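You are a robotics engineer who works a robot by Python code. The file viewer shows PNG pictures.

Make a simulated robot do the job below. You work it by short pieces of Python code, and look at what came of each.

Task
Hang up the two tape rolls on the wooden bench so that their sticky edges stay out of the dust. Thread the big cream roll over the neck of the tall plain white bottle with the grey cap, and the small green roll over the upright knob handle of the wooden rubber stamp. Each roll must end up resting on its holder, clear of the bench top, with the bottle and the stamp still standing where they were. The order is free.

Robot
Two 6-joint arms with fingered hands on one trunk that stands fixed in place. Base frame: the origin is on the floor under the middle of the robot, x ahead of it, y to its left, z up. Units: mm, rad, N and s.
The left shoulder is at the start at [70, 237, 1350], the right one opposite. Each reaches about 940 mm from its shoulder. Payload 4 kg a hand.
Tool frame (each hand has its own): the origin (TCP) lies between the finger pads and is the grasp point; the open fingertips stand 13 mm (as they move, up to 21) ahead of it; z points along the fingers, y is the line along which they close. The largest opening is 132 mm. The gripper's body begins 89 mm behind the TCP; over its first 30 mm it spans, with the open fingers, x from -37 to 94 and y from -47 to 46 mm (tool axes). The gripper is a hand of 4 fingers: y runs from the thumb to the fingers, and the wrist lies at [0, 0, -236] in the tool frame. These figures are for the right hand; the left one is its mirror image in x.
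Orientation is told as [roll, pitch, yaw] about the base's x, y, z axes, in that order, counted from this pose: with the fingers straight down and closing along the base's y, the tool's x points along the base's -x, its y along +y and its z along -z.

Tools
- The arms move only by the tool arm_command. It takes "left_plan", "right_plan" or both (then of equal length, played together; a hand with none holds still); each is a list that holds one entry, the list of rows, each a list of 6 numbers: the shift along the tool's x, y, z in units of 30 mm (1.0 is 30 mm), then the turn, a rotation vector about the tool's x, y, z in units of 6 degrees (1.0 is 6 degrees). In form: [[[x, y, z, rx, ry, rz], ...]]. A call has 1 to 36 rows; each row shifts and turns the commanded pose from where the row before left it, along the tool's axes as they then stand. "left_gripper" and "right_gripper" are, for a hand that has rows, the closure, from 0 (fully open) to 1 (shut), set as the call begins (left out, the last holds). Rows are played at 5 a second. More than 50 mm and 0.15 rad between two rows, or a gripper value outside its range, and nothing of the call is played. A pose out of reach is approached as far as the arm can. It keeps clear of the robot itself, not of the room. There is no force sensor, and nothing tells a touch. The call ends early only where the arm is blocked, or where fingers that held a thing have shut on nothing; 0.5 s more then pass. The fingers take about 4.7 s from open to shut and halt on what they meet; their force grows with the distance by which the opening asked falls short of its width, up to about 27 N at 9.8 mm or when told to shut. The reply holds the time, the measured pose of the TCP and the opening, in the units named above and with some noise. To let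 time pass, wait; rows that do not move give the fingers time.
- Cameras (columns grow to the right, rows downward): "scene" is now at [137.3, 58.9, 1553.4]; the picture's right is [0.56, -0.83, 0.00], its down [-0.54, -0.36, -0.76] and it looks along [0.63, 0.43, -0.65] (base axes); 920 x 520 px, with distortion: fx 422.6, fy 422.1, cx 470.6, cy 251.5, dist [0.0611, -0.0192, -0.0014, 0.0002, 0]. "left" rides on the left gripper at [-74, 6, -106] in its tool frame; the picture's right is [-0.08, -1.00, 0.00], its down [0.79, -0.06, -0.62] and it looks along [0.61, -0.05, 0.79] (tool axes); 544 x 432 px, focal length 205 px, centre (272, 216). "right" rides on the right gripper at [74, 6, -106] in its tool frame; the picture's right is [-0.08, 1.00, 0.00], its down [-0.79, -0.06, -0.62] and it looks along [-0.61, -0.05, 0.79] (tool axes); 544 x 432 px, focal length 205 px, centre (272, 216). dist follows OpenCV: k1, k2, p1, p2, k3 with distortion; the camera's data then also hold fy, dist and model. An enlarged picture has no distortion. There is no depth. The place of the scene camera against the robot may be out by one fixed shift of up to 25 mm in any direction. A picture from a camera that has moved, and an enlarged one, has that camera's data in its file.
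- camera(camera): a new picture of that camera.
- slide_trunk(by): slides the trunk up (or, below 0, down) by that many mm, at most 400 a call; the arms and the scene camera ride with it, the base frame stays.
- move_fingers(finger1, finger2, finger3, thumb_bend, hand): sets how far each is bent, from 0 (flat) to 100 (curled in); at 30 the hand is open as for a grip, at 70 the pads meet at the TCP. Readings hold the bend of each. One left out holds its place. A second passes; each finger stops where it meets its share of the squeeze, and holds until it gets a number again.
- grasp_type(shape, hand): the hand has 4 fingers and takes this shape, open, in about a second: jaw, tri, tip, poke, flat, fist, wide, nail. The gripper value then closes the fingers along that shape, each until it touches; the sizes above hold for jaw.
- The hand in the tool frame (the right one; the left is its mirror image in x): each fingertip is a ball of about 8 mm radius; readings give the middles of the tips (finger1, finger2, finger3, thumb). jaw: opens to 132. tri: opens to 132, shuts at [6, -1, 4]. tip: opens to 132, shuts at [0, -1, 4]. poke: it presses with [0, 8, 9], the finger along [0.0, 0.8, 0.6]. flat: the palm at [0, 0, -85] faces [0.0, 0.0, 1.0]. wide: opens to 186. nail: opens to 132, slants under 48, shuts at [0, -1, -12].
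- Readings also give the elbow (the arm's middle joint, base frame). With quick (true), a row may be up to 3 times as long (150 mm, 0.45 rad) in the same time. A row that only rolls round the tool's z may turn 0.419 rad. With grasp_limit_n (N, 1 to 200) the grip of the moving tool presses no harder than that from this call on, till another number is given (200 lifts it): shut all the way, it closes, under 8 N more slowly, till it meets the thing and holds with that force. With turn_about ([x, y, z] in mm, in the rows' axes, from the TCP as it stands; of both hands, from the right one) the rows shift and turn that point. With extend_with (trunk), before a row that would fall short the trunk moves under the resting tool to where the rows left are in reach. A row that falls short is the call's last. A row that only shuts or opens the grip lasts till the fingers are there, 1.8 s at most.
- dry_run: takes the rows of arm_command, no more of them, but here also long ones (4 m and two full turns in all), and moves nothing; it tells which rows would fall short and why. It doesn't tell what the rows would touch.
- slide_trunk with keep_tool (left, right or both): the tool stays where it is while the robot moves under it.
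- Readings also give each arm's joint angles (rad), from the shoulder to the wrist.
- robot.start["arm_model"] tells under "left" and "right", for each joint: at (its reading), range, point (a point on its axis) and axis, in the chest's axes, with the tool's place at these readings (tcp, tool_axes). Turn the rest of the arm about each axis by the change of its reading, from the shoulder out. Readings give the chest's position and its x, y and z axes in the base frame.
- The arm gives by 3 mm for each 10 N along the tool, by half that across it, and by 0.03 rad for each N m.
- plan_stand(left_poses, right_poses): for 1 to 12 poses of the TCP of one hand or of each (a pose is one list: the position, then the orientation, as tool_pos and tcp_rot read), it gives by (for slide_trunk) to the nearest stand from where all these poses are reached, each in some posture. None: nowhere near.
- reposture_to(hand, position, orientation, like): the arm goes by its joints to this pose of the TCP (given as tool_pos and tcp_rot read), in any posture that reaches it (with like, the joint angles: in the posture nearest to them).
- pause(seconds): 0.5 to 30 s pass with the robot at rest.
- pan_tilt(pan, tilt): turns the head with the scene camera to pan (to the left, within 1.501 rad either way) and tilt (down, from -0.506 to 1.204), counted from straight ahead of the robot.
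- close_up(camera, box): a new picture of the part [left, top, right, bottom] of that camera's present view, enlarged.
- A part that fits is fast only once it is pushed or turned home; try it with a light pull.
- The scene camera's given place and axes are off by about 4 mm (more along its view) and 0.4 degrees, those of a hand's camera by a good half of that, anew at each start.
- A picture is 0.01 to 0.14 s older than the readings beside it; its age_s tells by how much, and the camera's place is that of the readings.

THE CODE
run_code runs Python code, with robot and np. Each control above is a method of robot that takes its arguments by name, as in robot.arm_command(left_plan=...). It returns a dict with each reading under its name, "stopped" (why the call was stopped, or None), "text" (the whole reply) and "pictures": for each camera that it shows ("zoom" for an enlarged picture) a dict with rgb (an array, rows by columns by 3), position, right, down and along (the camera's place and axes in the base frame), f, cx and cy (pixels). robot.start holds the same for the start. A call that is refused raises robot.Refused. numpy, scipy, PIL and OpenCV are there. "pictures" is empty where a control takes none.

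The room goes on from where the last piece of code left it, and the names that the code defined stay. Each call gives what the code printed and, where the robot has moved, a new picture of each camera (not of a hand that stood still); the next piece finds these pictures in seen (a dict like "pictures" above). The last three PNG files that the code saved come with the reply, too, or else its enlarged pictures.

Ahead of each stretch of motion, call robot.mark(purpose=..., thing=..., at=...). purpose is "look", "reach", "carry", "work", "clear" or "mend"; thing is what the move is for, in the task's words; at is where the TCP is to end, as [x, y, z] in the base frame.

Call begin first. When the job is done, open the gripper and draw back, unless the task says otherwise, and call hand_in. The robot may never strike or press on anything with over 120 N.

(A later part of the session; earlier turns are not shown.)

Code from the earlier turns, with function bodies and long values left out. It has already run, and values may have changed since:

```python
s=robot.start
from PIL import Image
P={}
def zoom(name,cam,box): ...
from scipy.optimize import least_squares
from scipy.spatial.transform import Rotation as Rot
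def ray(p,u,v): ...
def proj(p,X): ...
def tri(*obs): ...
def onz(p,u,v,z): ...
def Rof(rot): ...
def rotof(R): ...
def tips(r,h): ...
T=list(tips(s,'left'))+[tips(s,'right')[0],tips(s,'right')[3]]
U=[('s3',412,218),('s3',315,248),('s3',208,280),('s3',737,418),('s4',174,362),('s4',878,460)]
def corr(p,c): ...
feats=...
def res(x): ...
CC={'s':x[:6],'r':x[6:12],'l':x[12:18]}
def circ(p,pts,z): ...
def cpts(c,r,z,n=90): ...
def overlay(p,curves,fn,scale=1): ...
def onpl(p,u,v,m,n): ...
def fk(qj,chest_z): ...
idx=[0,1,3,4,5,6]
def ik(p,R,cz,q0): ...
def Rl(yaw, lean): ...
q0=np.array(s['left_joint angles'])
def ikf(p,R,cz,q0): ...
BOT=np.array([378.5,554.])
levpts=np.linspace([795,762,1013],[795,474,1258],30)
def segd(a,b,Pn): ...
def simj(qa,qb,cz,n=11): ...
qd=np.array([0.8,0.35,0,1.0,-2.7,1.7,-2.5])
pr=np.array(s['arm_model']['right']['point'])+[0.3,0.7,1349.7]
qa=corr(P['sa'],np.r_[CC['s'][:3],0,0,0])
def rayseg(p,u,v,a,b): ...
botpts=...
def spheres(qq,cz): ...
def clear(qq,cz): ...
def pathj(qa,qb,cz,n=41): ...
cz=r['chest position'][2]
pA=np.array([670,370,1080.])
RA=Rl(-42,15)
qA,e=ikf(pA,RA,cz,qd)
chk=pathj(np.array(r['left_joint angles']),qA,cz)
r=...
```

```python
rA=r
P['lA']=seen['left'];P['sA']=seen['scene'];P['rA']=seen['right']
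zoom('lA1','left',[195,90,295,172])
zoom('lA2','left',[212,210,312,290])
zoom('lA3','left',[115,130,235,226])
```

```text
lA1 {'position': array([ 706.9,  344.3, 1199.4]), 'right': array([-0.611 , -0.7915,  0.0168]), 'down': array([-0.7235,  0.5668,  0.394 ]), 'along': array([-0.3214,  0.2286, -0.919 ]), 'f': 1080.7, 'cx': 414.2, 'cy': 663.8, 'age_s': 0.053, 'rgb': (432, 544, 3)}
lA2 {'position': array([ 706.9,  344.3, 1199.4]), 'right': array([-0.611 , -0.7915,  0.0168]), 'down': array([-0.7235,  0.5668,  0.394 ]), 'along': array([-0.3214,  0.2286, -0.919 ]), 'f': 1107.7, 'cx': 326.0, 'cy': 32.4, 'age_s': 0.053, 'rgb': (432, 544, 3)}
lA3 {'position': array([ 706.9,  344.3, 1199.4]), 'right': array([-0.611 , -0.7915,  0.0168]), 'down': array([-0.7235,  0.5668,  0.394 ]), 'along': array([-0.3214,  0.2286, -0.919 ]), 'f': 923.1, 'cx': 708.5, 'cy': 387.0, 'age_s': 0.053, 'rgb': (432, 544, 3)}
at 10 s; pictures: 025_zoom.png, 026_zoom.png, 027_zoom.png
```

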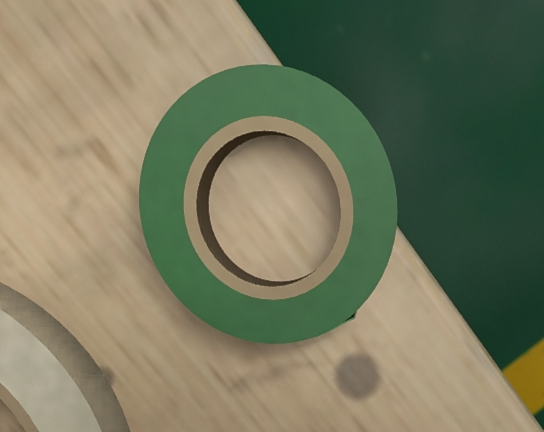

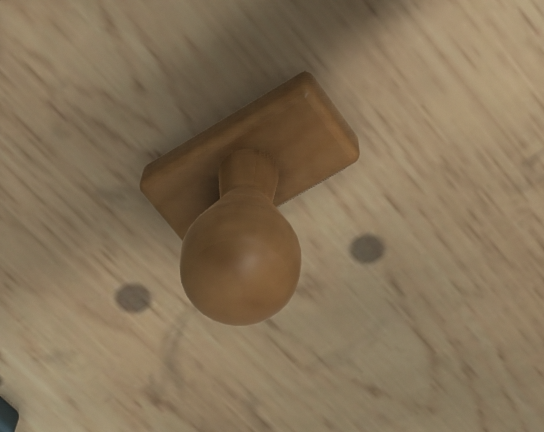

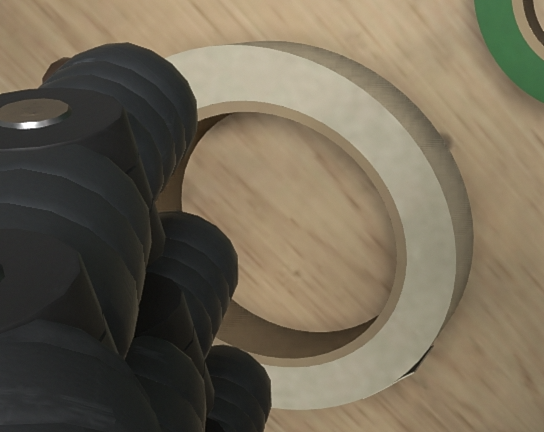

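```python
def corrc(p,c,e=np.zeros(6)):  # c in camera axes, e in base axes
    B=np.stack([p['right'],p['down'],p['along']],1)
    return corr(p,np.r_[B@c[:3],B@c[3:]]+e)
def view(n):
    return n[0]+(n[1] if n[1].isupper() else '0')
pts_obs={'knot1':[('s1',507,342),('s6',290,406),('r1',164,256),('lA1',357,375)],
 'knot2':[('s1',125,359),('s5',136,329),('r1',459,31),('lA2',133,298)],
 'knot3':[('s1',199,465),('lA2',367,248.5)],
 'flake':[('s1',155,126),('r1',490,261)],
 'knob':[('s5',388,206),('r1',415,73),('lA2',240.5,264.5)],
 '0':feats['0'],'g':feats['g'],'c1':feats['c1'],'c2':feats['c2']}
cir_obs={'green':([718,367.5,921.5,31,17.3],[
  ('s6',0,[(298,227),(447,132),(597,240),(450,336),(372,319)]),('s6',1,[(363,229),(445,175),(531,235),(447,289)]),
  ('lA1',0,[(139,200),(265,64),(397.5,210),(275,343.5)]),('lA1',1,[(196.5,206),(266,130.5),(341,211),(272,286.5)])]),
 'cream':([722.5,485.3,928,55.8,38],[
  ('s1',0,[(277,170),(385,102),(490,168),(383,239),(326,229)]),('s1',1,[(311,170),(385,123),(456,168),(383,216)]),
  ('lA3',0,[(225,44),(456,265),(305,410)]),('lA3',1,[(243,112),(396,255),(298,358.5)])]),
 'cap':([379,555,1163,23.2,23.2],[('s7',0,[(304,148),(340,99),(420,76),(480,90),(497,115),(465,163),(375,188),(320,175)]),('l1',0,[(57,15),(75,85),(110,126),(165,149),(200,130),(214,80),(205,35)])])}
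def bundle():
    global EST,CAM,VE
    views=sorted({view(o[0]) for v in pts_obs.values() for o in v}|{view(o[0]) for v in cir_obs.values() for o in v[1]})
    blocks={'cs':np.zeros(6),'cr':np.zeros(6),'cl':np.zeros(6),'zb':np.array([902.])}
    for v in views:blocks['v'+v]=np.zeros(6)
    for n,o in pts_obs.items():blocks[n]=tri(*o)[0]
    for n,o in cir_obs.items():blocks[n]=np.array(o[0],float)
    ks=list(blocks);off=np.cumsum([0]+[len(blocks[k]) for k in ks])
    un=lambda x:{k:x[off[i]:off[i+1]] for i,k in enumerate(ks)}
    def res(x):
        b=un(x);r=[b['cs']/([15]*3+[.006]*3),b['cr']/([2]*3+[.004]*3),b['cl']/([2]*3+[.004]*3)]
        for v in views:r.append(b['v'+v]/([.4]*3+[.0012]*3))
        cache={}
        def cam(p):
            if p not in cache:cache[p]=corrc(P[p],b['c'+p[0]],b['v'+view(p)])
            return cache[p]
        for X,(p,u,v) in zip(T,U):
            o,d=ray(cam(p),u,v);r.append(np.cross(X-o,d)/1.5)
        for n,ob in pts_obs.items():
            for p,u,v in ob:r.append((proj(cam(p),b[n])[0]-[u,v])/(1.2 if P[p]['f']<2000 else 2))
            if n.startswith('knot'):r.append((b[n][2]-b['zb'])/0.1)
        for n,(_,ob) in cir_obs.items():
            for p,k,uv in ob:
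                A=np.array([onz(cam(p),u,v,b[n][2])[:2] for u,v in uv]);r.append((np.linalg.norm(A-b[n][:2],axis=1)-b[n][3+k])/(0.6 if n=='cap' else 0.3))
        r.append([b['cap'][4]-b['cap'][3]])
        return np.concatenate(r)
    so=least_squares(res,np.concatenate([blocks[k] for k in ks]),x_scale='jac');EST=un(so.x)
    sd=un(np.sqrt(np.diag(np.linalg.inv(so.jac.T@so.jac))))
    print('cost',so.cost,len(so.fun))
    for k in ks:
        if k[0]!='v':print(k,EST[k].round(4 if k in('cs','cr','cl') else 1),sd[k].round(4 if k in('cs','cr','cl') else 1))
def C(p):
    return corrc(P[p],EST['c'+p[0]],EST.get('v'+view(p),np.zeros(6)))
bundle()
```

```text
cost 13.517683249321571 157
cs [-10.8814  14.6207   2.7234   0.0011   0.0034  -0.0019] [1.8944 1.1424 1.2183 0.0022 0.0028 0.0022]
cr [ 0.5571  1.3258  0.0474 -0.003  -0.0006  0.0016] [1.6361 1.7097 1.7382 0.003  0.0028 0.003 ]
cl [ 0.2694  0.6086  0.1467 -0.003   0.0001 -0.0045] [1.5112 1.3677 1.2425 0.0028 0.0034 0.0024]
zb [896.9] [2.2]
knot1 [677.4 380.4 896.9] [1.7 1.3 2.2]
knot2 [562.6 528.9 896.9] [1.6 1.7 2.2]
knot3 [530.4 456.2 896.9] [1.5 1.5 2.2]
flake [698.4 623.6 910.5] [2.3 2.7 2.9]
knob [582.9 462.1 958.8] [1.5 1.4 2. ]
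0 [369.  750.2 912.7] [2.2 5.4 5.6]
g [388.  745.2 914.3] [2.4 5.3 5.6]
c1 [349.  758.3 914.6] [2.1 5.5 5.5]
c2 [348.5 735.2 914. ] [2.1 5.1 5.4]
green [722.5 370.6 916.4  31.1  17.4] [1.8 1.2 2.1 0.2 0.1]
cream [728.7 490.4 921.9  56.4  38.3] [1.9 1.6 2.1 0.2 0.2]
cap [ 378.8  553.6 1164.6   23.    23. ] [1.5 2.4 2.1 0.2 1. ]
at 10 s; pictures: none, as the robot has not moved
```

```python
from scipy.spatial.transform import Slerp
from scipy.interpolate import PchipInterpolator
cmd=[pA.copy(),RA.copy()]
def path(wps,n,ease=True):
    Ps=np.array([cmd[0]]+[w[0] for w in wps],float);Rs=Rot.from_matrix([cmd[1]]+[w[1] for w in wps])
    seg=np.linalg.norm(np.diff(Ps,axis=0),axis=1)+150*(Rs[:-1].inv()*Rs[1:]).magnitude()+1e-6
    u=np.r_[0,np.cumsum(seg)]/seg.sum();u[-1]=1
    t=np.arange(1,n+1)/n
    if ease:t=0.3*t+0.7*(0.5-0.5*np.cos(np.pi*t))
    t=np.clip(t,0,1)
    return list(zip(PchipInterpolator(u,Ps)(t),Slerp(u,Rs)(t).as_matrix()))
def rows_of(poses):
    p,R=cmd;rows=[]
    for p2,R2 in poses:
        rows.append([*(R.T@(p2-p)/30),*(Rot.from_matrix(R.T@R2).as_rotvec(degrees=True)/6)]);p,R=p2,R2
    return np.array(rows)
def check(poses,r,verbose=False):
    qq=np.array(r['left_joint angles']);cz=r['chest position'][2];o=[]
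    for p,R in poses:
        qq,e=ikf(p,R,cz,qq);c=clear(qq,cz);o.append([*qq[idx],e,c['bot'],c['lev']])
        if verbose:print(p.round(),np.round(o[-1],2))
    o=np.array(o);rw=rows_of(poses)
    print('min',o.min(0).round(3),'\nmax',o.max(0).round(3),'\nstep',(np.linalg.norm(rw[:,:3],axis=1)*30).max().round(1),np.radians(np.linalg.norm(rw[:,3:],axis=1)*6).max().round(3))
    print(robot.dry_run(left_plan=[rw.tolist()])['text'])
def go(poses,**kw):
    global r
    r=robot.arm_command(left_plan=[rows_of(poses).tolist()],**kw)
    cmd[0],cmd[1]=poses[-1][0].copy(),poses[-1][1].copy()
    print('stopped',r['stopped'],'t',r['t'],'pos',r['left_tool_pos'],'err',(np.array(r['left_tool_pos'])-cmd[0]).round(1),Rot.from_matrix(Rof(r['left_tcp_rot'])@cmd[1].T).as_rotvec().round(4))
    print('gap',r['left_finger_gap'],r['left_bend'],r['left_fingertips'],r['left_joint angles'],r['chest position'])
    return r
RG=Rl(-60,10)
G=EST['green'][:2].copy();ZB=EST['zb'][0]
pG=np.r_[G,ZB+14]-12.5*RG[:,2]
ps=path([(pG+[0,0,42],RG)],9);check(ps,r)
```

```text
min [ 0.724  0.265  0.638 -2.82   1.54  -2.831  0.    97.    67.   ] 
max [  0.938   0.373   1.31   -2.627   1.872  -2.35    0.    144.    110.   ] 
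step 19.5 0.05
every row is in reach
left fingertips at the last pose, as now bent (base frame): [[797.0, 389.0, 964.0], [786.0, 409.0, 960.0], [775.0, 428.0, 956.0], [656.0, 334.0, 961.0]]
at 10 s; pictures: scene
```

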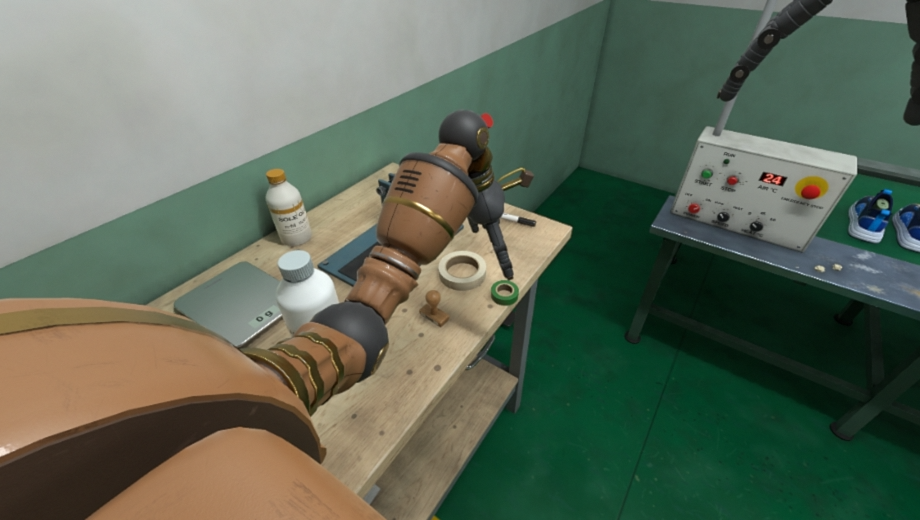

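```python
robot.mark(purpose='reach',thing='small green roll',at=pG.round(1).tolist())
go(ps,left_gripper=0.35)
P['lB']=robot.camera(camera='left')['pictures']['left']
print(proj(C('lB'),[np.r_[G,916.4],EST['knot1'],EST['knob'],EST['knot2'],EST['knot3']]))
```

```text
stopped None t 11.9 pos [721.4, 371.1, 965.3] err [-0.  -1.4  0.1] [ 0.0016 -0.0036  0.0019]
gap 84.8 [44.0, 44.0, 44.0, 44.0] [[-23.1, 51.0, 5.2], [-0.1, 50.9, 4.7], [22.7, 50.9, 5.0], [0.0, -51.2, 4.1]] [0.93, 0.265, 0.0, 0.658, -2.817, 1.55, -2.826] [0.4, -0.1, 1400.3]
[[270.912  177.36  ]
 [302.8024 204.122 ]
 [334.2186 339.0386]
 [300.6594 323.5964]
 [353.5497 303.3604]]
at 12 s; pictures: scene, left
```

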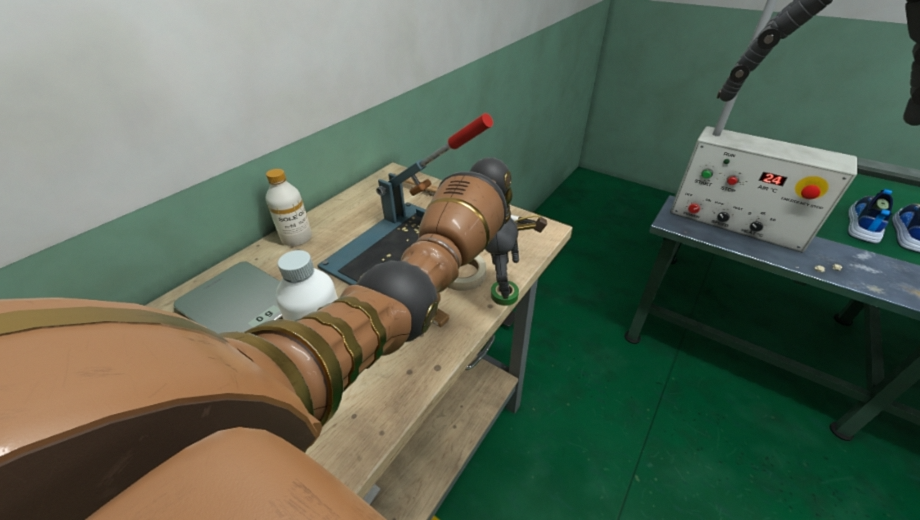

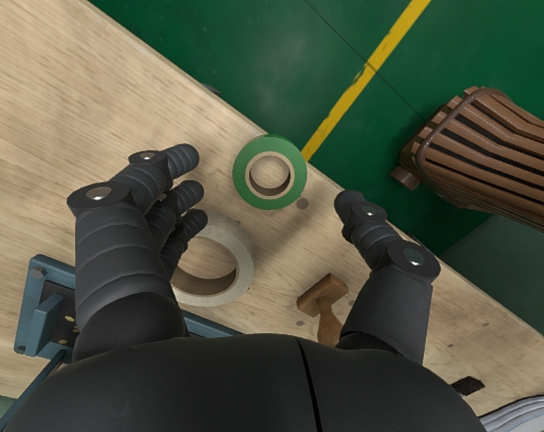

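```python
rB=r
zoom('lB1','left',[220,128,330,216])
zoom('lB2','left',[270,260,380,348])
zoom('lB3','left',[150,125,380,255])
print(proj(C('lB3'),tips(r,'left')))
```

```text
lB1 {'position': array([ 753.2,  327.6, 1081.4]), 'right': array([-0.826 , -0.5637,  0.0114]), 'down': array([-0.4932,  0.732 ,  0.4701]), 'along': array([-0.2733,  0.3827, -0.8825]), 'f': 1007.0, 'cx': 257.3, 'cy': 432.0, 'age_s': 0.027, 'rgb': (432, 544, 3)}
lB2 {'position': array([ 753.2,  327.6, 1081.4]), 'right': array([-0.826 , -0.5637,  0.0114]), 'down': array([-0.4932,  0.732 ,  0.4701]), 'along': array([-0.2733,  0.3827, -0.8825]), 'f': 1007.0, 'cx': 11.8, 'cy': -216.0, 'age_s': 0.027, 'rgb': (432, 544, 3)}
lB3 {'position': array([ 753.2,  327.6, 1081.4]), 'right': array([-0.826 , -0.5637,  0.0114]), 'down': array([-0.4932,  0.732 ,  0.4701]), 'along': array([-0.2733,  0.3827, -0.8825]), 'f': 485.2, 'cx': 288.6, 'cy': 277.5, 'age_s': 0.027, 'rgb': (432, 544, 3)}
[[ 82.4811 140.2985]
 [ 98.148  224.0372]
 [111.1198 289.2854]
 [475.0446 250.5183]]
at 12 s; pictures: 033_zoom.png, 034_zoom.png, 035_zoom.png
```

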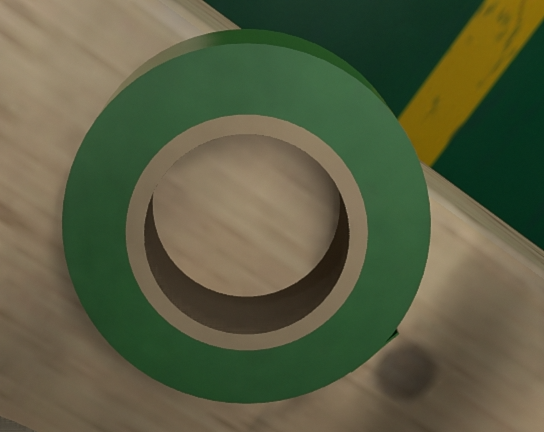

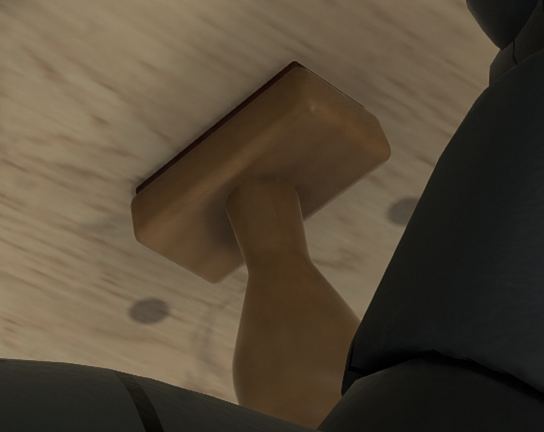

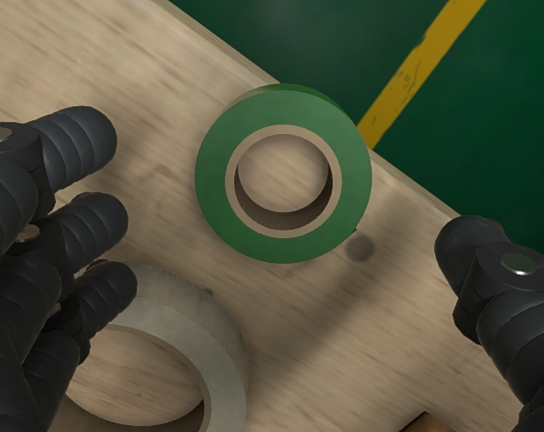

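```python
pts_obs['knot1'].append(('lB1',405,370));pts_obs['knot2'].append(('lB2',149,311))
cir_obs['green'][1].extend([('lB1',0,[(62,222),(247,43),(431,222),(247,403.5)]),('lB1',1,[(144.5,233),(247,133.5),(349.5,233),(247,334)])])
T+=list(tips(rB,'left')[:3]);U+=[('lB3',81,141),('lB3',97,222),('lB3',110,287)]
bundle()
g=EST['green'];overlay(C('lB1'),[cpts(g,g[3],g[2]),cpts(g,g[4],g[2]),cpts(g,g[4],EST['zb'][0]),cpts(g,g[3],EST['zb'][0])],'a.png',2)
```

```text
cost 14.732640010085552 184
cs [-10.7619  14.6917   2.5427   0.0011   0.0035  -0.002 ] [1.81   1.1057 1.1859 0.002  0.0026 0.0022]
cr [ 0.4005  1.445   0.0748 -0.0034 -0.0009  0.0018] [1.6208 1.6671 1.7172 0.0029 0.0027 0.0029]
cl [ 0.5084  0.8195  0.2252 -0.0016 -0.0008 -0.005 ] [0.9246 0.8313 1.1792 0.0021 0.003  0.0022]
zb [896.3] [1.6]
knot1 [677.9 380.3 896.3] [0.7 0.9 1.6]
knot2 [563.1 529.2 896.3] [0.9 1.2 1.6]
knot3 [530.9 456.3 896.3] [0.8 1.1 1.6]
flake [699.1 624.  909.9] [1.5 2.3 2.5]
knob [583.3 462.1 958.3] [0.8 1.  1.5]
0 [369.8 752.1 910.7] [1.6 4.4 4.8]
g [388.8 747.1 912.3] [1.7 4.4 4.8]
c1 [349.6 760.2 912.6] [1.6 4.5 4.7]
c2 [349.2 736.9 912.1] [1.5 4.2 4.6]
green [723.1 370.7 915.9  31.1  17.4] [0.8 0.9 1.5 0.1 0.1]
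cream [729.2 490.6 921.4  56.4  38.3] [0.9 1.1 1.6 0.2 0.2]
cap [ 379.2  554.1 1164.1   23.    23. ] [1.1 1.7 1.7 0.2 1. ]
at 12 s; pictures: a.png
```

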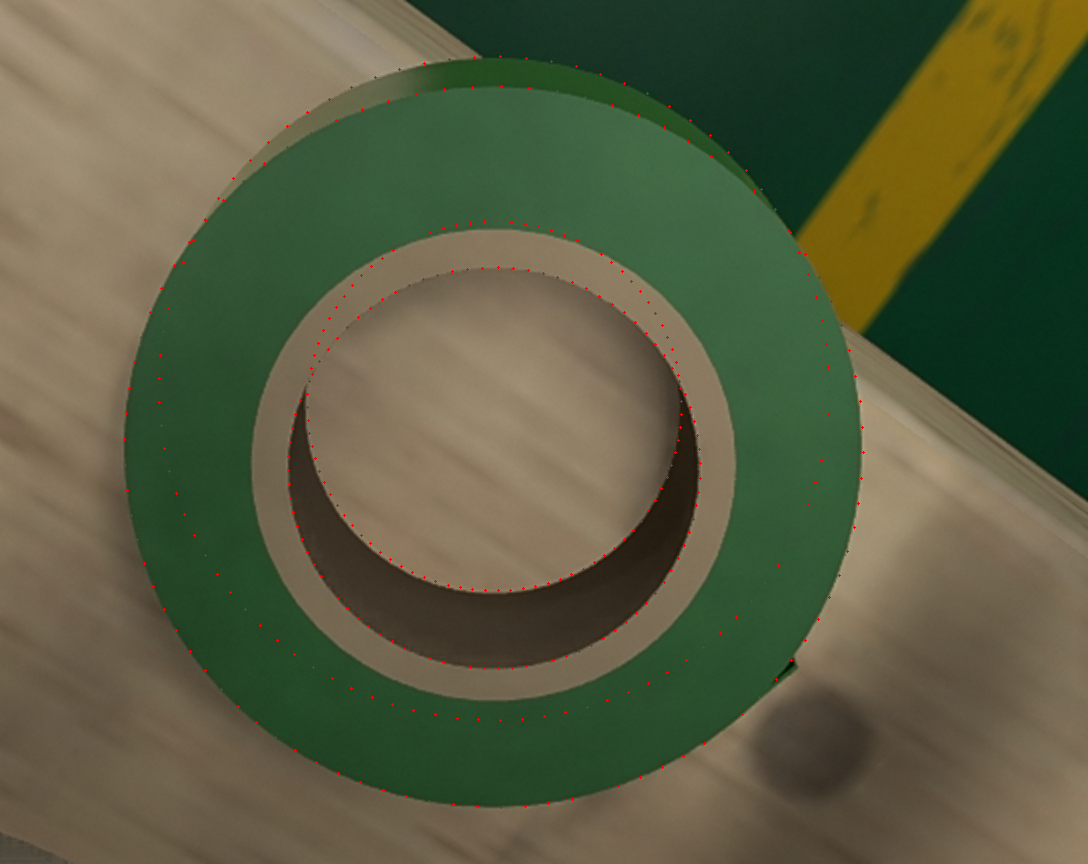

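```python
G=EST['green'][:2].copy();ZB=896.5
pG=np.r_[G,ZB+13.5]-5*RG[:,2]+[0,0.5,0]
ps=path([(pG,RG)],6);check(ps,r)
robot.mark(purpose='reach',thing='small green roll',at=pG.round(1).tolist())
go(ps)
print(tips(r,'left'))
P['lC']=robot.camera(camera='left')['pictures']['left'];rC=r
zoom('lC1','left',[170,130,380,290])
overlay(C('lC1'),[cpts(g,g[3],g[2]),cpts(g,g[4],g[2]),cpts(g,g[4],ZB)],'a.png',2)
```

```text
min [  0.941   0.247   0.284  -2.842   1.301  -2.904   0.    145.     69.   ] 
max [  1.047   0.264   0.619  -2.821   1.523  -2.835   0.    158.     95.   ] 
step 11.3 0.0
every row is in reach
left fingertips at the last pose, as now bent (base frame): [[779.0, 377.0, 914.0], [767.0, 397.0, 910.0], [756.0, 416.0, 906.0], [678.0, 345.0, 911.0]]
stopped None t 13.5 pos [725.4, 371.2, 917.9] err [ 2.7 -0.7  3. ] [ 0.0091 -0.0107  0.0046]
gap 84.3 [44.0, 44.0, 45.0, 44.0] [[-23.1, 51.0, 5.2], [-0.1, 50.9, 4.7], [22.8, 49.7, 4.9], [0.0, -51.2, 4.1]] [1.038, 0.246, 0.0, 0.311, -2.847, 1.307, -2.896] [-0.2, -0.4, 1399.1]
[[781.378  376.4821 917.4343]
 [769.8692 396.1019 913.989 ]
 [757.5285 414.9835 909.856 ]
 [681.5836 344.821  913.1547]]
lC1 {'position': array([ 755.6,  327. , 1032.7]), 'right': array([-0.8249, -0.5653,  0.001 ]), 'down': array([-0.4977,  0.727 ,  0.4731]), 'along': array([-0.2682,  0.3898, -0.881 ]), 'f': 531.4, 'cx': 264.2, 'cy': 231.5, 'age_s': 0.053, 'rgb': (432, 544, 3)}
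at 13 s; pictures: scene, left, a.png
```

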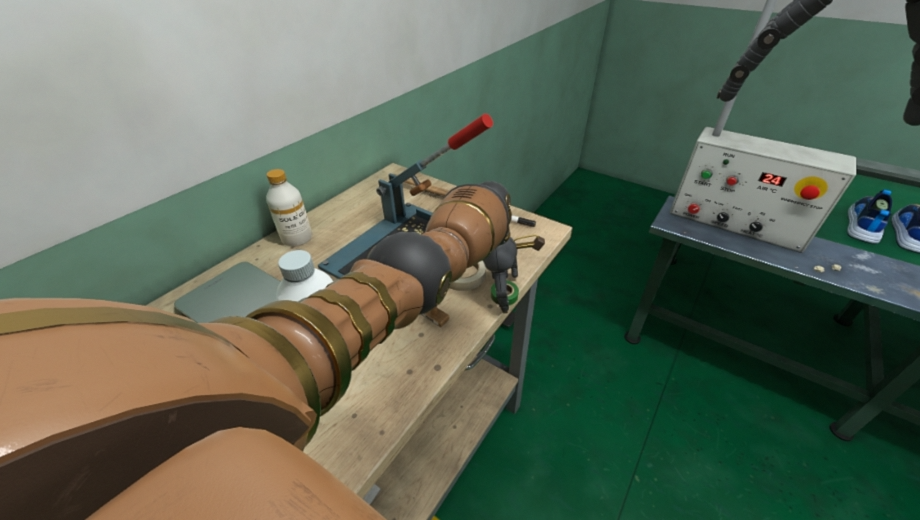

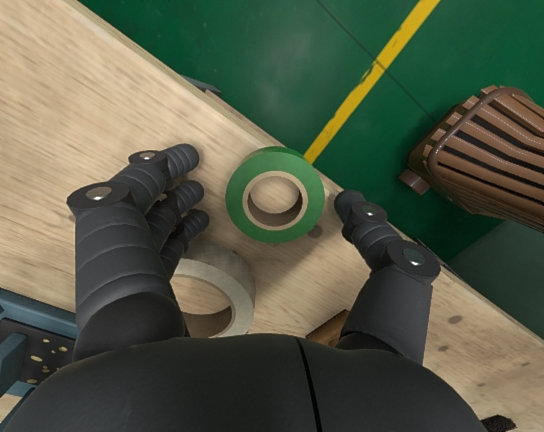

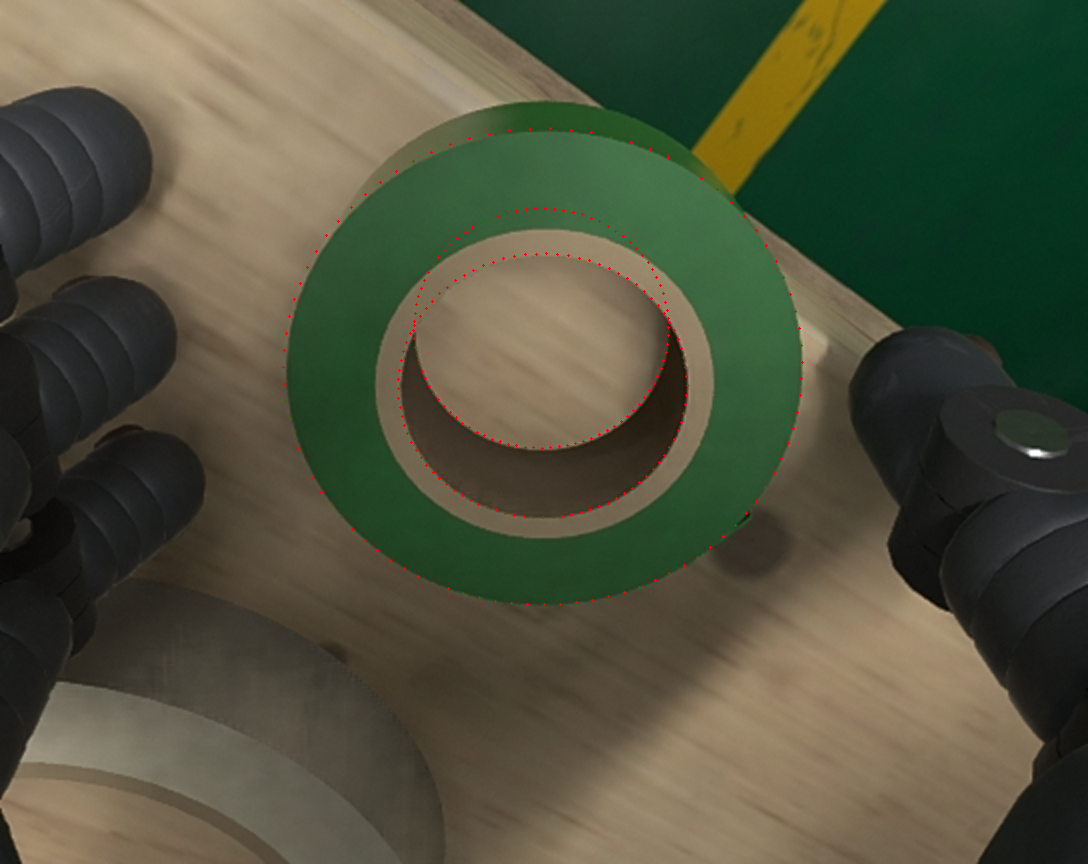

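```python
zoom('rC1','right',[385,65,475,137])
zoom('sC1','scene',[460,250,560,325])
zoom('lC2','left',[130,180,260,300])
for n in('rC1','sC1','lC2'):
    overlay(C(n),[tips(r,'left'),tips(r,'left')*[1,1,0]+[0,0,ZB]],n+'.png',2 if n[0]!='s' else 1.3)
```

```text
rC1 {'position': array([ 589.8,   23.7, 1537.9]), 'right': array([0.0775, 0.997 , 0.0014]), 'down': array([ 0.7853, -0.0619,  0.616 ]), 'along': array([ 0.6143, -0.0466, -0.7877]), 'f': 1230.8, 'cx': -676.0, 'cy': 906.0, 'age_s': 0.043, 'rgb': (432, 544, 3)}
sC1 {'position': array([ 135.8,   57.7, 1603.8]), 'right': array([ 0.5595, -0.8288, -0.0001]), 'down': array([-0.5346, -0.3607, -0.7643]), 'along': array([ 0.6334,  0.4276, -0.6449]), 'f': 2916.2, 'cx': 188.8, 'cy': 10.0, 'age_s': 0.049, 'rgb': (518, 920, 3)}
lC2 {'position': array([ 755.6,  327. , 1032.7]), 'right': array([-0.8249, -0.5653,  0.001 ]), 'down': array([-0.4977,  0.727 ,  0.4731]), 'along': array([-0.2682,  0.3898, -0.881 ]), 'f': 738.5, 'cx': 549.2, 'cy': 129.6, 'age_s': 0.053, 'rgb': (432, 544, 3)}
at 13 s; pictures: rC1.png, sC1.png, lC2.png
```

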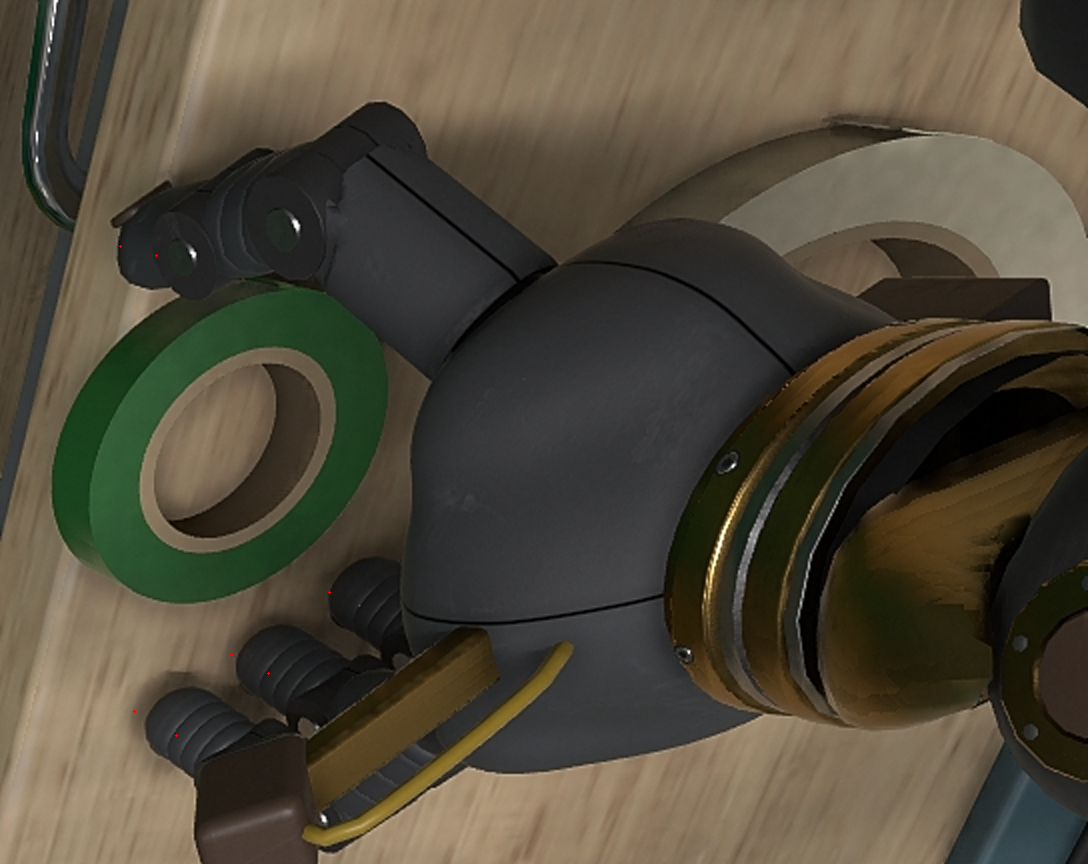

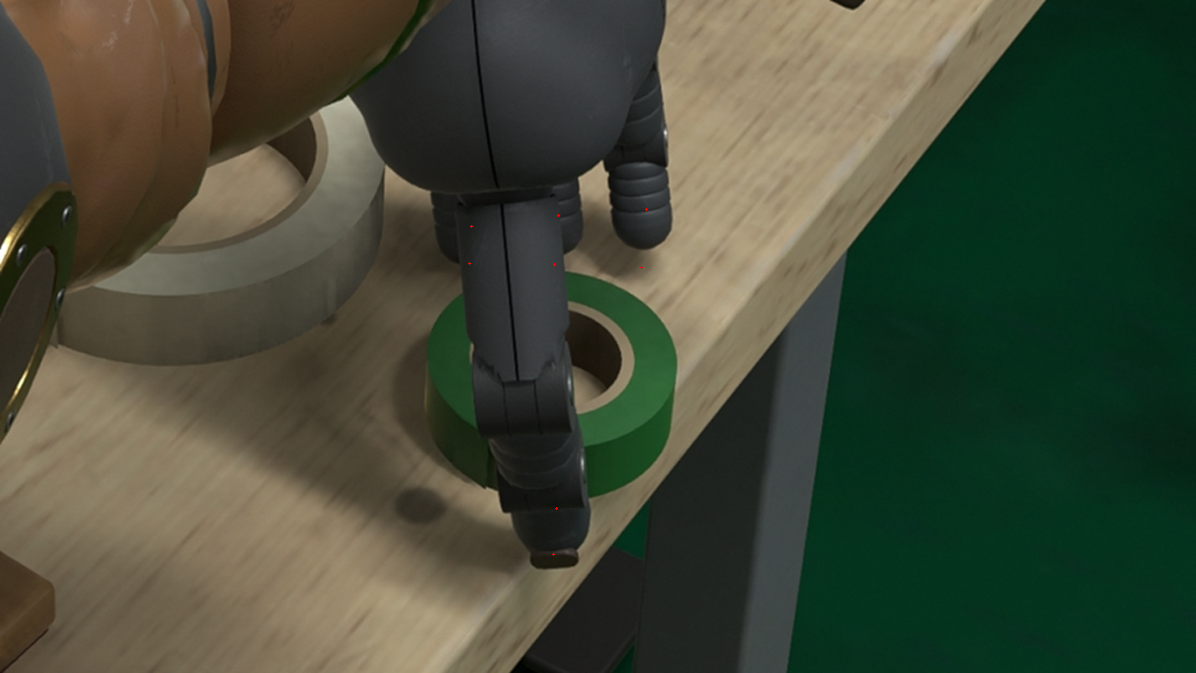

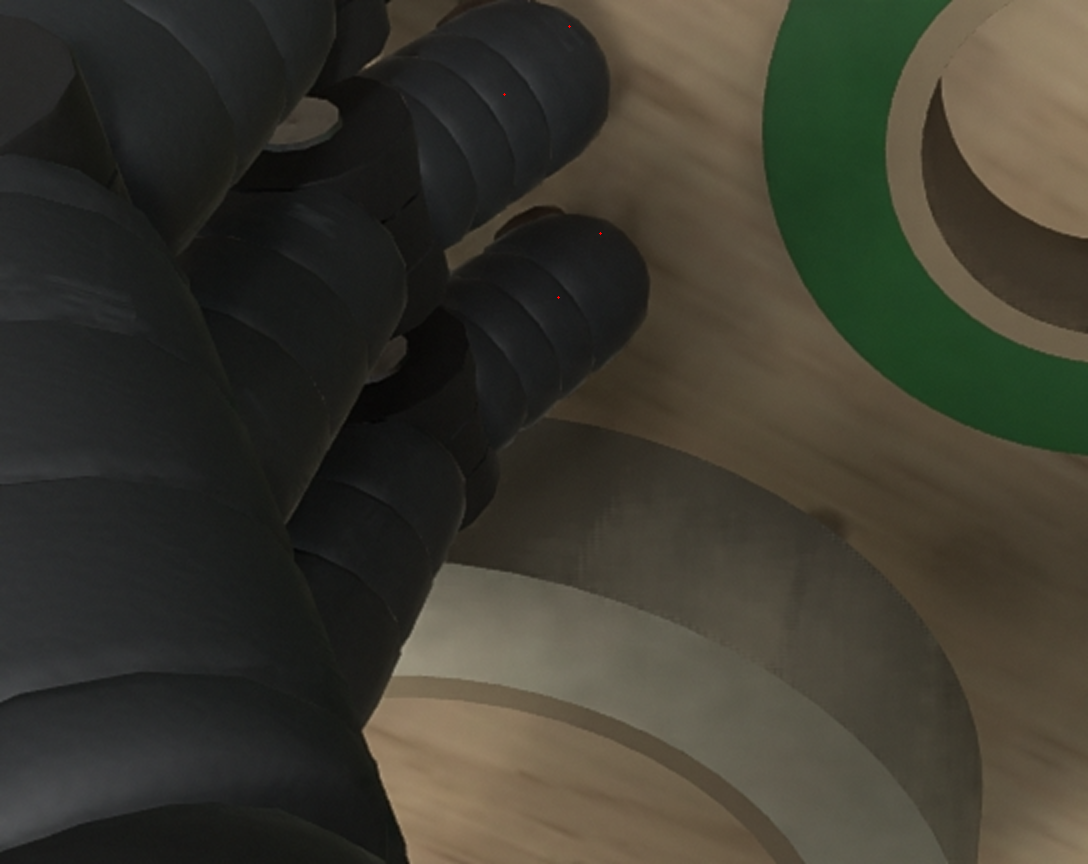

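```python
pG=pG+[0,0,3.8]
robot.mark(purpose='reach',thing='small green roll',at=pG.round(1).tolist())
go([(pG,RG)]*6,left_gripper=1.0,grasp_limit_n=10)
print(tips(r,'left'))
P['lD']=robot.camera(camera='left')['pictures']['left'];rD=r
zoom('lD1','left',[190,130,360,266])
overlay(C('lD1'),[cpts(g,g[3],g[2]),cpts(g,g[4],g[2]),cpts(g,g[4],ZB)],'a.png',2)
```

```text
stopped None t 15.2 pos [724.8, 371.6, 918.1] err [ 2.1 -0.3 -0.6] [ 0.0029 -0.004   0.0001]
gap 59.0 [57.0, 52.0, 53.0, 51.0] [[-23.3, 28.7, 5.2], [0.2, 37.0, 5.5], [23.2, 36.6, 4.9], [0.3, -42.1, 4.3]] [1.021, 0.248, 0.0, 0.349, -2.841, 1.333, -2.89] [-0.2, 0.7, 1399.7]
[[761.5839 365.3015 917.1537]
 [757.2423 389.4612 912.8307]
 [745.5308 408.9766 909.4378]
 [688.5849 350.1697 913.6057]]
lD1 {'position': array([ 755.6,  327.1, 1035.6]), 'right': array([-0.8248, -0.5654,  0.0083]), 'down': array([-0.4955,  0.7299,  0.4709]), 'along': array([-0.2723,  0.3842, -0.8822]), 'f': 651.6, 'cx': 262.5, 'cy': 273.2, 'age_s': 0.046, 'rgb': (432, 544, 3)}
at 15 s; pictures: scene, left, a.png
```

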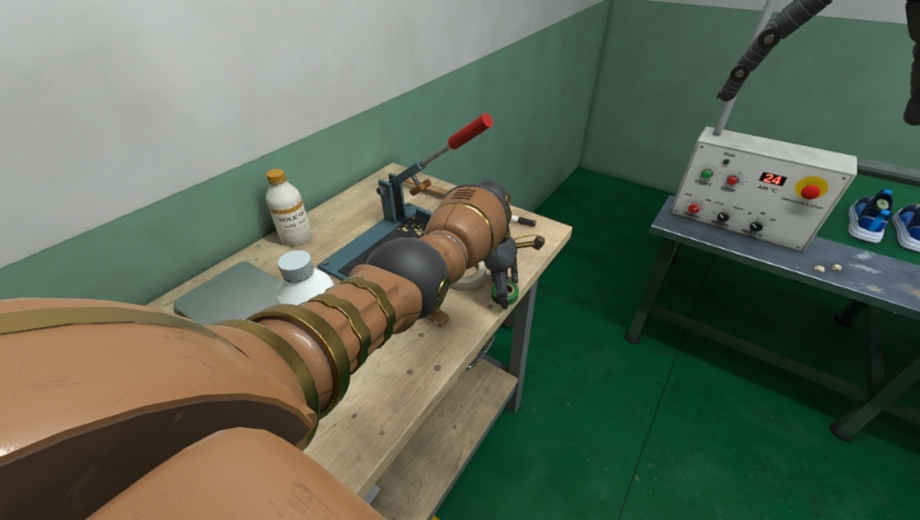

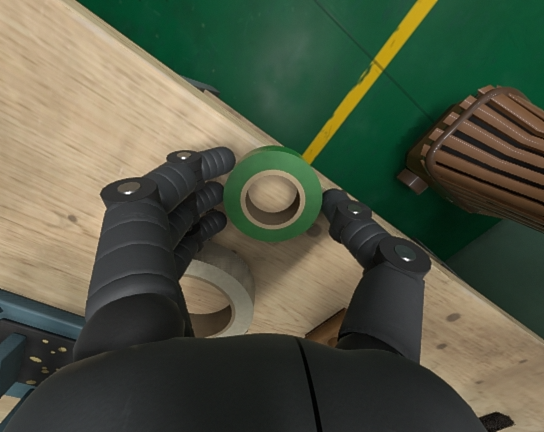

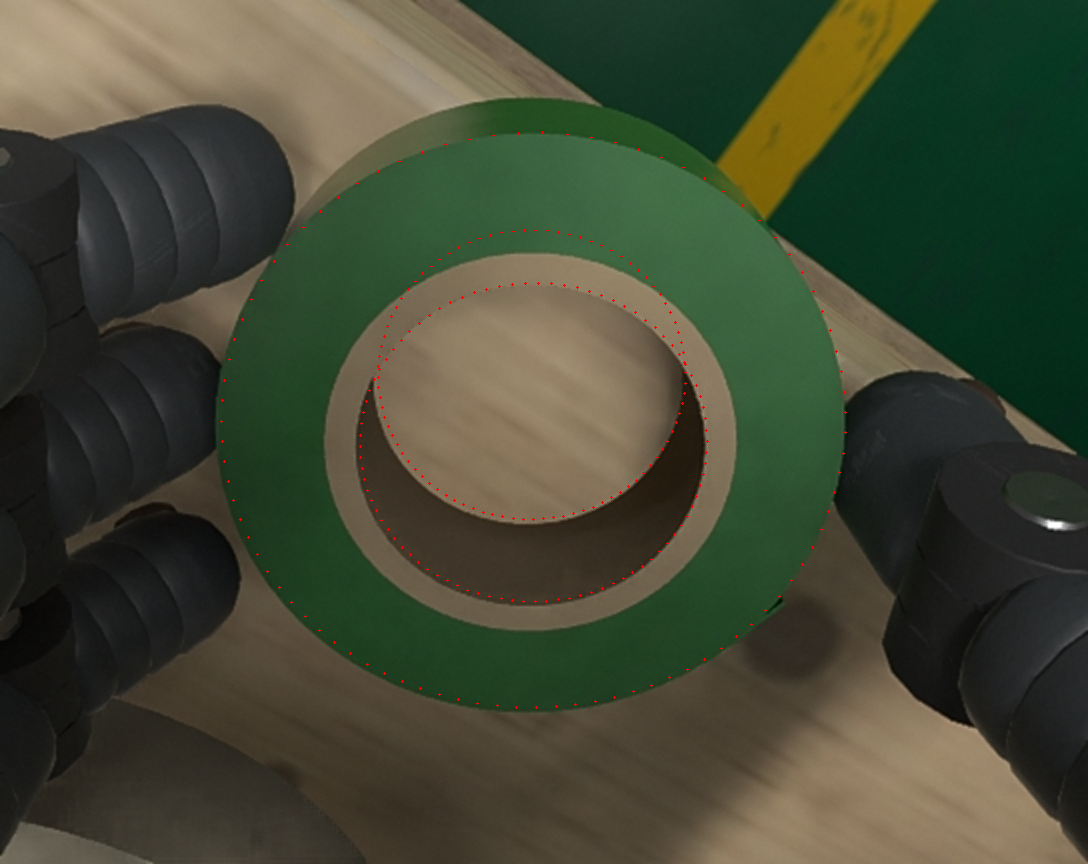

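```python
K=EST['knob'].copy()
robot.mark(purpose='carry',thing='small green roll onto the stamp handle',at=[round(K[0],1),round(K[1],1),938])
ps=[(pG+[0,0,2],RG),(pG+[0,0,5],RG),(pG+[0,0,10],RG),(pG+[-1,1,20],RG),(pG+[-4,3,34],Rl(-58,10)),(pG+[-10,6,48],Rl(-55,10)),(pG+[-16,10,58],Rl(-52,10))]
go(ps)
P['lE']=robot.camera(camera='left')['pictures']['left'];rE=r
zoom('lE1','left',[190,130,360,266])
```

```text
stopped None t 17.1 pos [707.1, 381.4, 975.0] err [ 0.4 -0.5 -1.7] [-0.0028  0.0028 -0.0001]
gap 50.2 [59.0, 53.0, 67.0, 50.0] [[-22.9, 26.6, 5.7], [0.2, 37.0, 5.5], [22.5, 13.4, 5.4], [0.4, -43.1, 4.3]] [0.85, 0.293, 0.0, 0.822, -2.793, 1.616, -2.665] [-0.0, 1.0, 1399.7]
lE1 {'position': array([ 747. ,  342.7, 1091.2]), 'right': array([-0.7401, -0.6723,  0.0163]), 'down': array([-0.5869,  0.6576,  0.4723]), 'along': array([-0.3283,  0.34  , -0.8813]), 'f': 651.6, 'cx': 262.5, 'cy': 273.2, 'age_s': 0.044, 'rgb': (432, 544, 3)}
at 18 s; pictures: scene, left, 050_zoom.png
```

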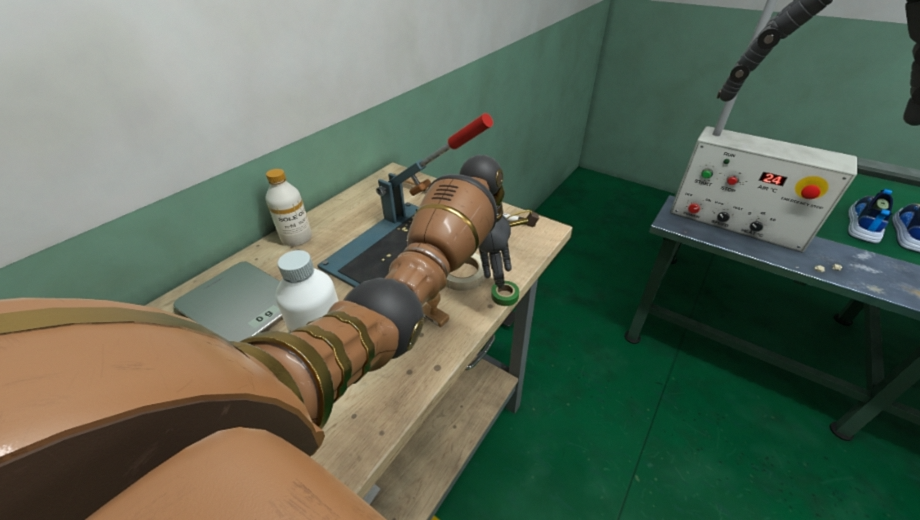

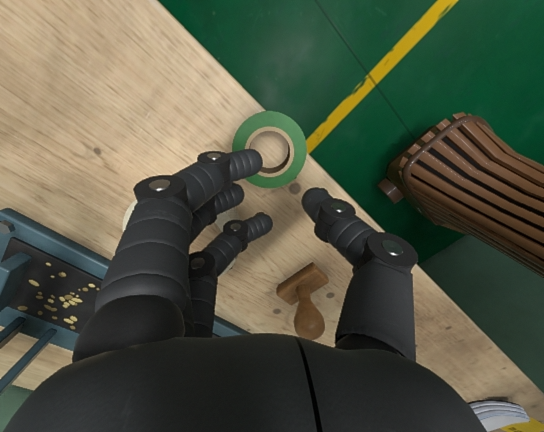

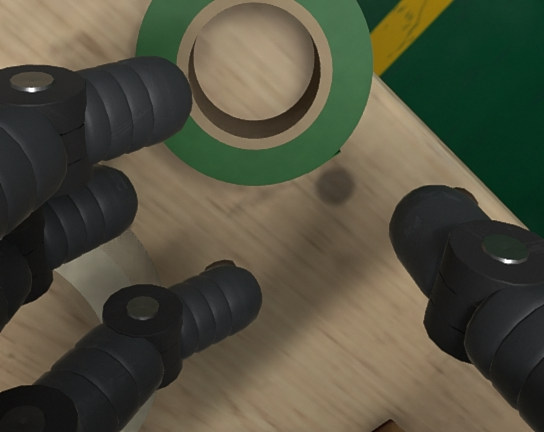

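```python
print(rE['text'])
rr=robot.camera(camera='left');print(rr['text'],[k for k in rr])
zoom('lE2','left',[215,100,335,196]);zoom('lE3','left',[250,255,360,343])
overlay(C('lE2'),[cpts(g,g[3],g[2]),cpts(g,g[4],g[2]),cpts(g,g[4],ZB)],'a.png',1)
overlay(C('lE3'),[[EST['knob'],EST['knot2'],EST['knot3']]],'b.png',1)
Image.fromarray(rr['pictures']['left']['rgb']).save('c.png')
```

```text
t: 17.1
left_tool_pos: [707.1, 381.4, 975.0]
left_tcp_rot: [-0.004, -0.175, -0.907]
left_finger_gap: 50.2
left_shape: jaw
left_bend: [59.0, 53.0, 67.0, 50.0]
left_fingertips: [[-22.9, 26.6, 5.7], [0.2, 37.0, 5.5], [22.5, 13.4, 5.4], [0.4, -43.1, 4.3]]
left_joint angles: [0.85, 0.293, 0.0, 0.822, -2.793, 1.616, -2.665]
left_elbow: [347.4, 340.7, 1198.0]
right_tool_pos: [665.8, 19.3, 1433.3]
right_tcp_rot: [0.0, 0.001, 0.001]
right_finger_gap: 131.7
right_shape: jaw
right_bend: [30.0, 30.0, 30.0, 30.0]
right_fingertips: [[23.0, 74.2, 5.0], [0.5, 74.4, 5.6], [-23.6, 74.5, 4.9], [0.0, -75.1, 4.2]]
right_joint angles: [1.948, -0.374, 0.0, 0.093, 0.148, -2.012, -1.157]
right_elbow: [367.7, -103.8, 1552.2]
left joints allow a turn about the tool's z of: [0.349, -5.585]
trunk travel left (down, up): [-882.0, 58.0]
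chest position: [-0.0, 1.0, 1399.7]
chest axes: [[1.0, -0.0001, -0.0003], [0.0001, 1.0, -0.0002], [0.0003, 0.0002, 1.0]]
head pan, tilt: [0.593, 0.702]
taken ['stopped', 'text', 'taken', 'pictures']
lE2 {'position': array([ 747. ,  342.7, 1091.2]), 'right': array([-0.7401, -0.6723,  0.0164]), 'down': array([-0.5869,  0.6577,  0.4723]), 'along': array([-0.3283,  0.3399, -0.8813]), 'f': 923.1, 'cx': 258.5, 'cy': 522.0, 'age_s': 0.035, 'rgb': (432, 544, 3)}
lE3 {'position': array([ 747. ,  342.7, 1091.2]), 'right': array([-0.7401, -0.6723,  0.0164]), 'down': array([-0.5869,  0.6577,  0.4723]), 'along': array([-0.3283,  0.3399, -0.8813]), 'f': 1007.0, 'cx': 110.0, 'cy': -191.5, 'age_s': 0.035, 'rgb': (432, 544, 3)}
at 19 s; pictures: a.png, b.png, c.png
```

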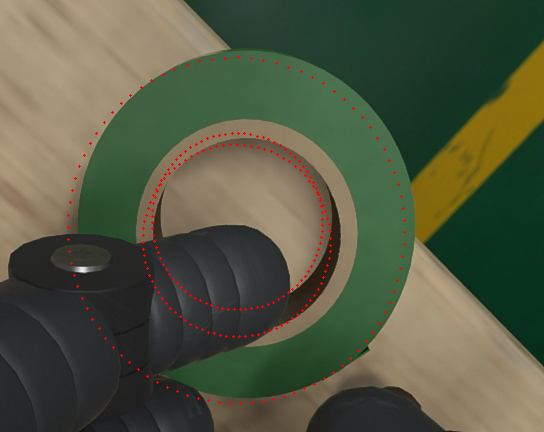

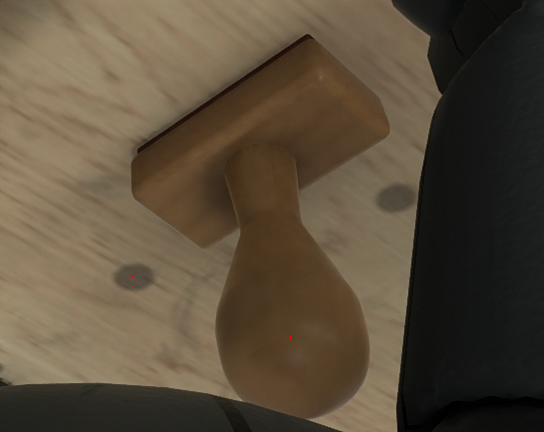

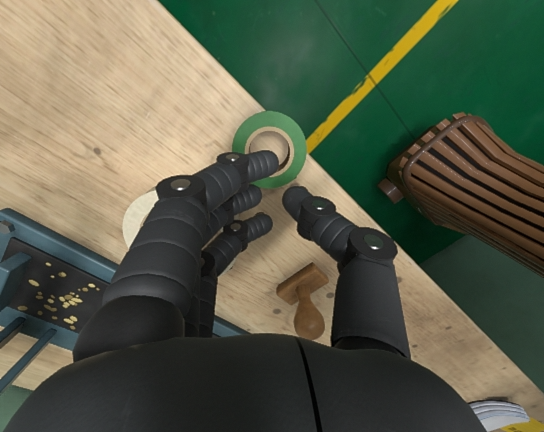

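```python
c1_=circ(C('lE2'),[(246,49.5),(415.5,222),(250,398),(78,222)],915.9);c2_=circ(C('lE2'),[(153.5,238),(340.5,238),(245,138.5),(300,315)],915.9);print(c1_,c2_)
G=c1_[0][:2]
robot.mark(purpose='mend',thing='small green roll, grip anew',at=[G[0],G[1],918])
r=robot.grasp_type(shape='tri',hand='left');print(r['text'][:420]);print(tips(r,'left'))
```

```text
(array([722.4, 368.5,  31.2]), np.float64(0.05)) (array([722.3, 368.6,  17.4]), np.float64(0.06))
t: 20.2
left_tool_pos: [708.9, 382.3, 975.9]
left_tcp_rot: [-0.004, -0.172, -0.909]
left_finger_gap: 131.5
left_shape: tri
left_bend: [32.0, 33.0, 6.0, 32.0]
left_fingertips: [[-22.3, 69.7, 7.4], [-0.2, 69.5, 6.7], [23.0, 98.4, -9.1], [-0.4, -70.7, 5.9]]
left_joint angles: [0.853, 0.293, 0.0, 0.819, -2.793, 1.616, -2.667]
left_elbow: [348.5, 341.3, 1198.7]
right_tool_pos: [665.9, 19.2, 1433.2]
right_tcp_rot: [0.0, 0.
[[778.1714 406.7451 972.1513]
 [764.5613 423.8957 969.0592]
 [771.7134 461.8444 980.5413]
 [653.9403 337.7689 970.4342]]
at 20 s; pictures: scene, left
```

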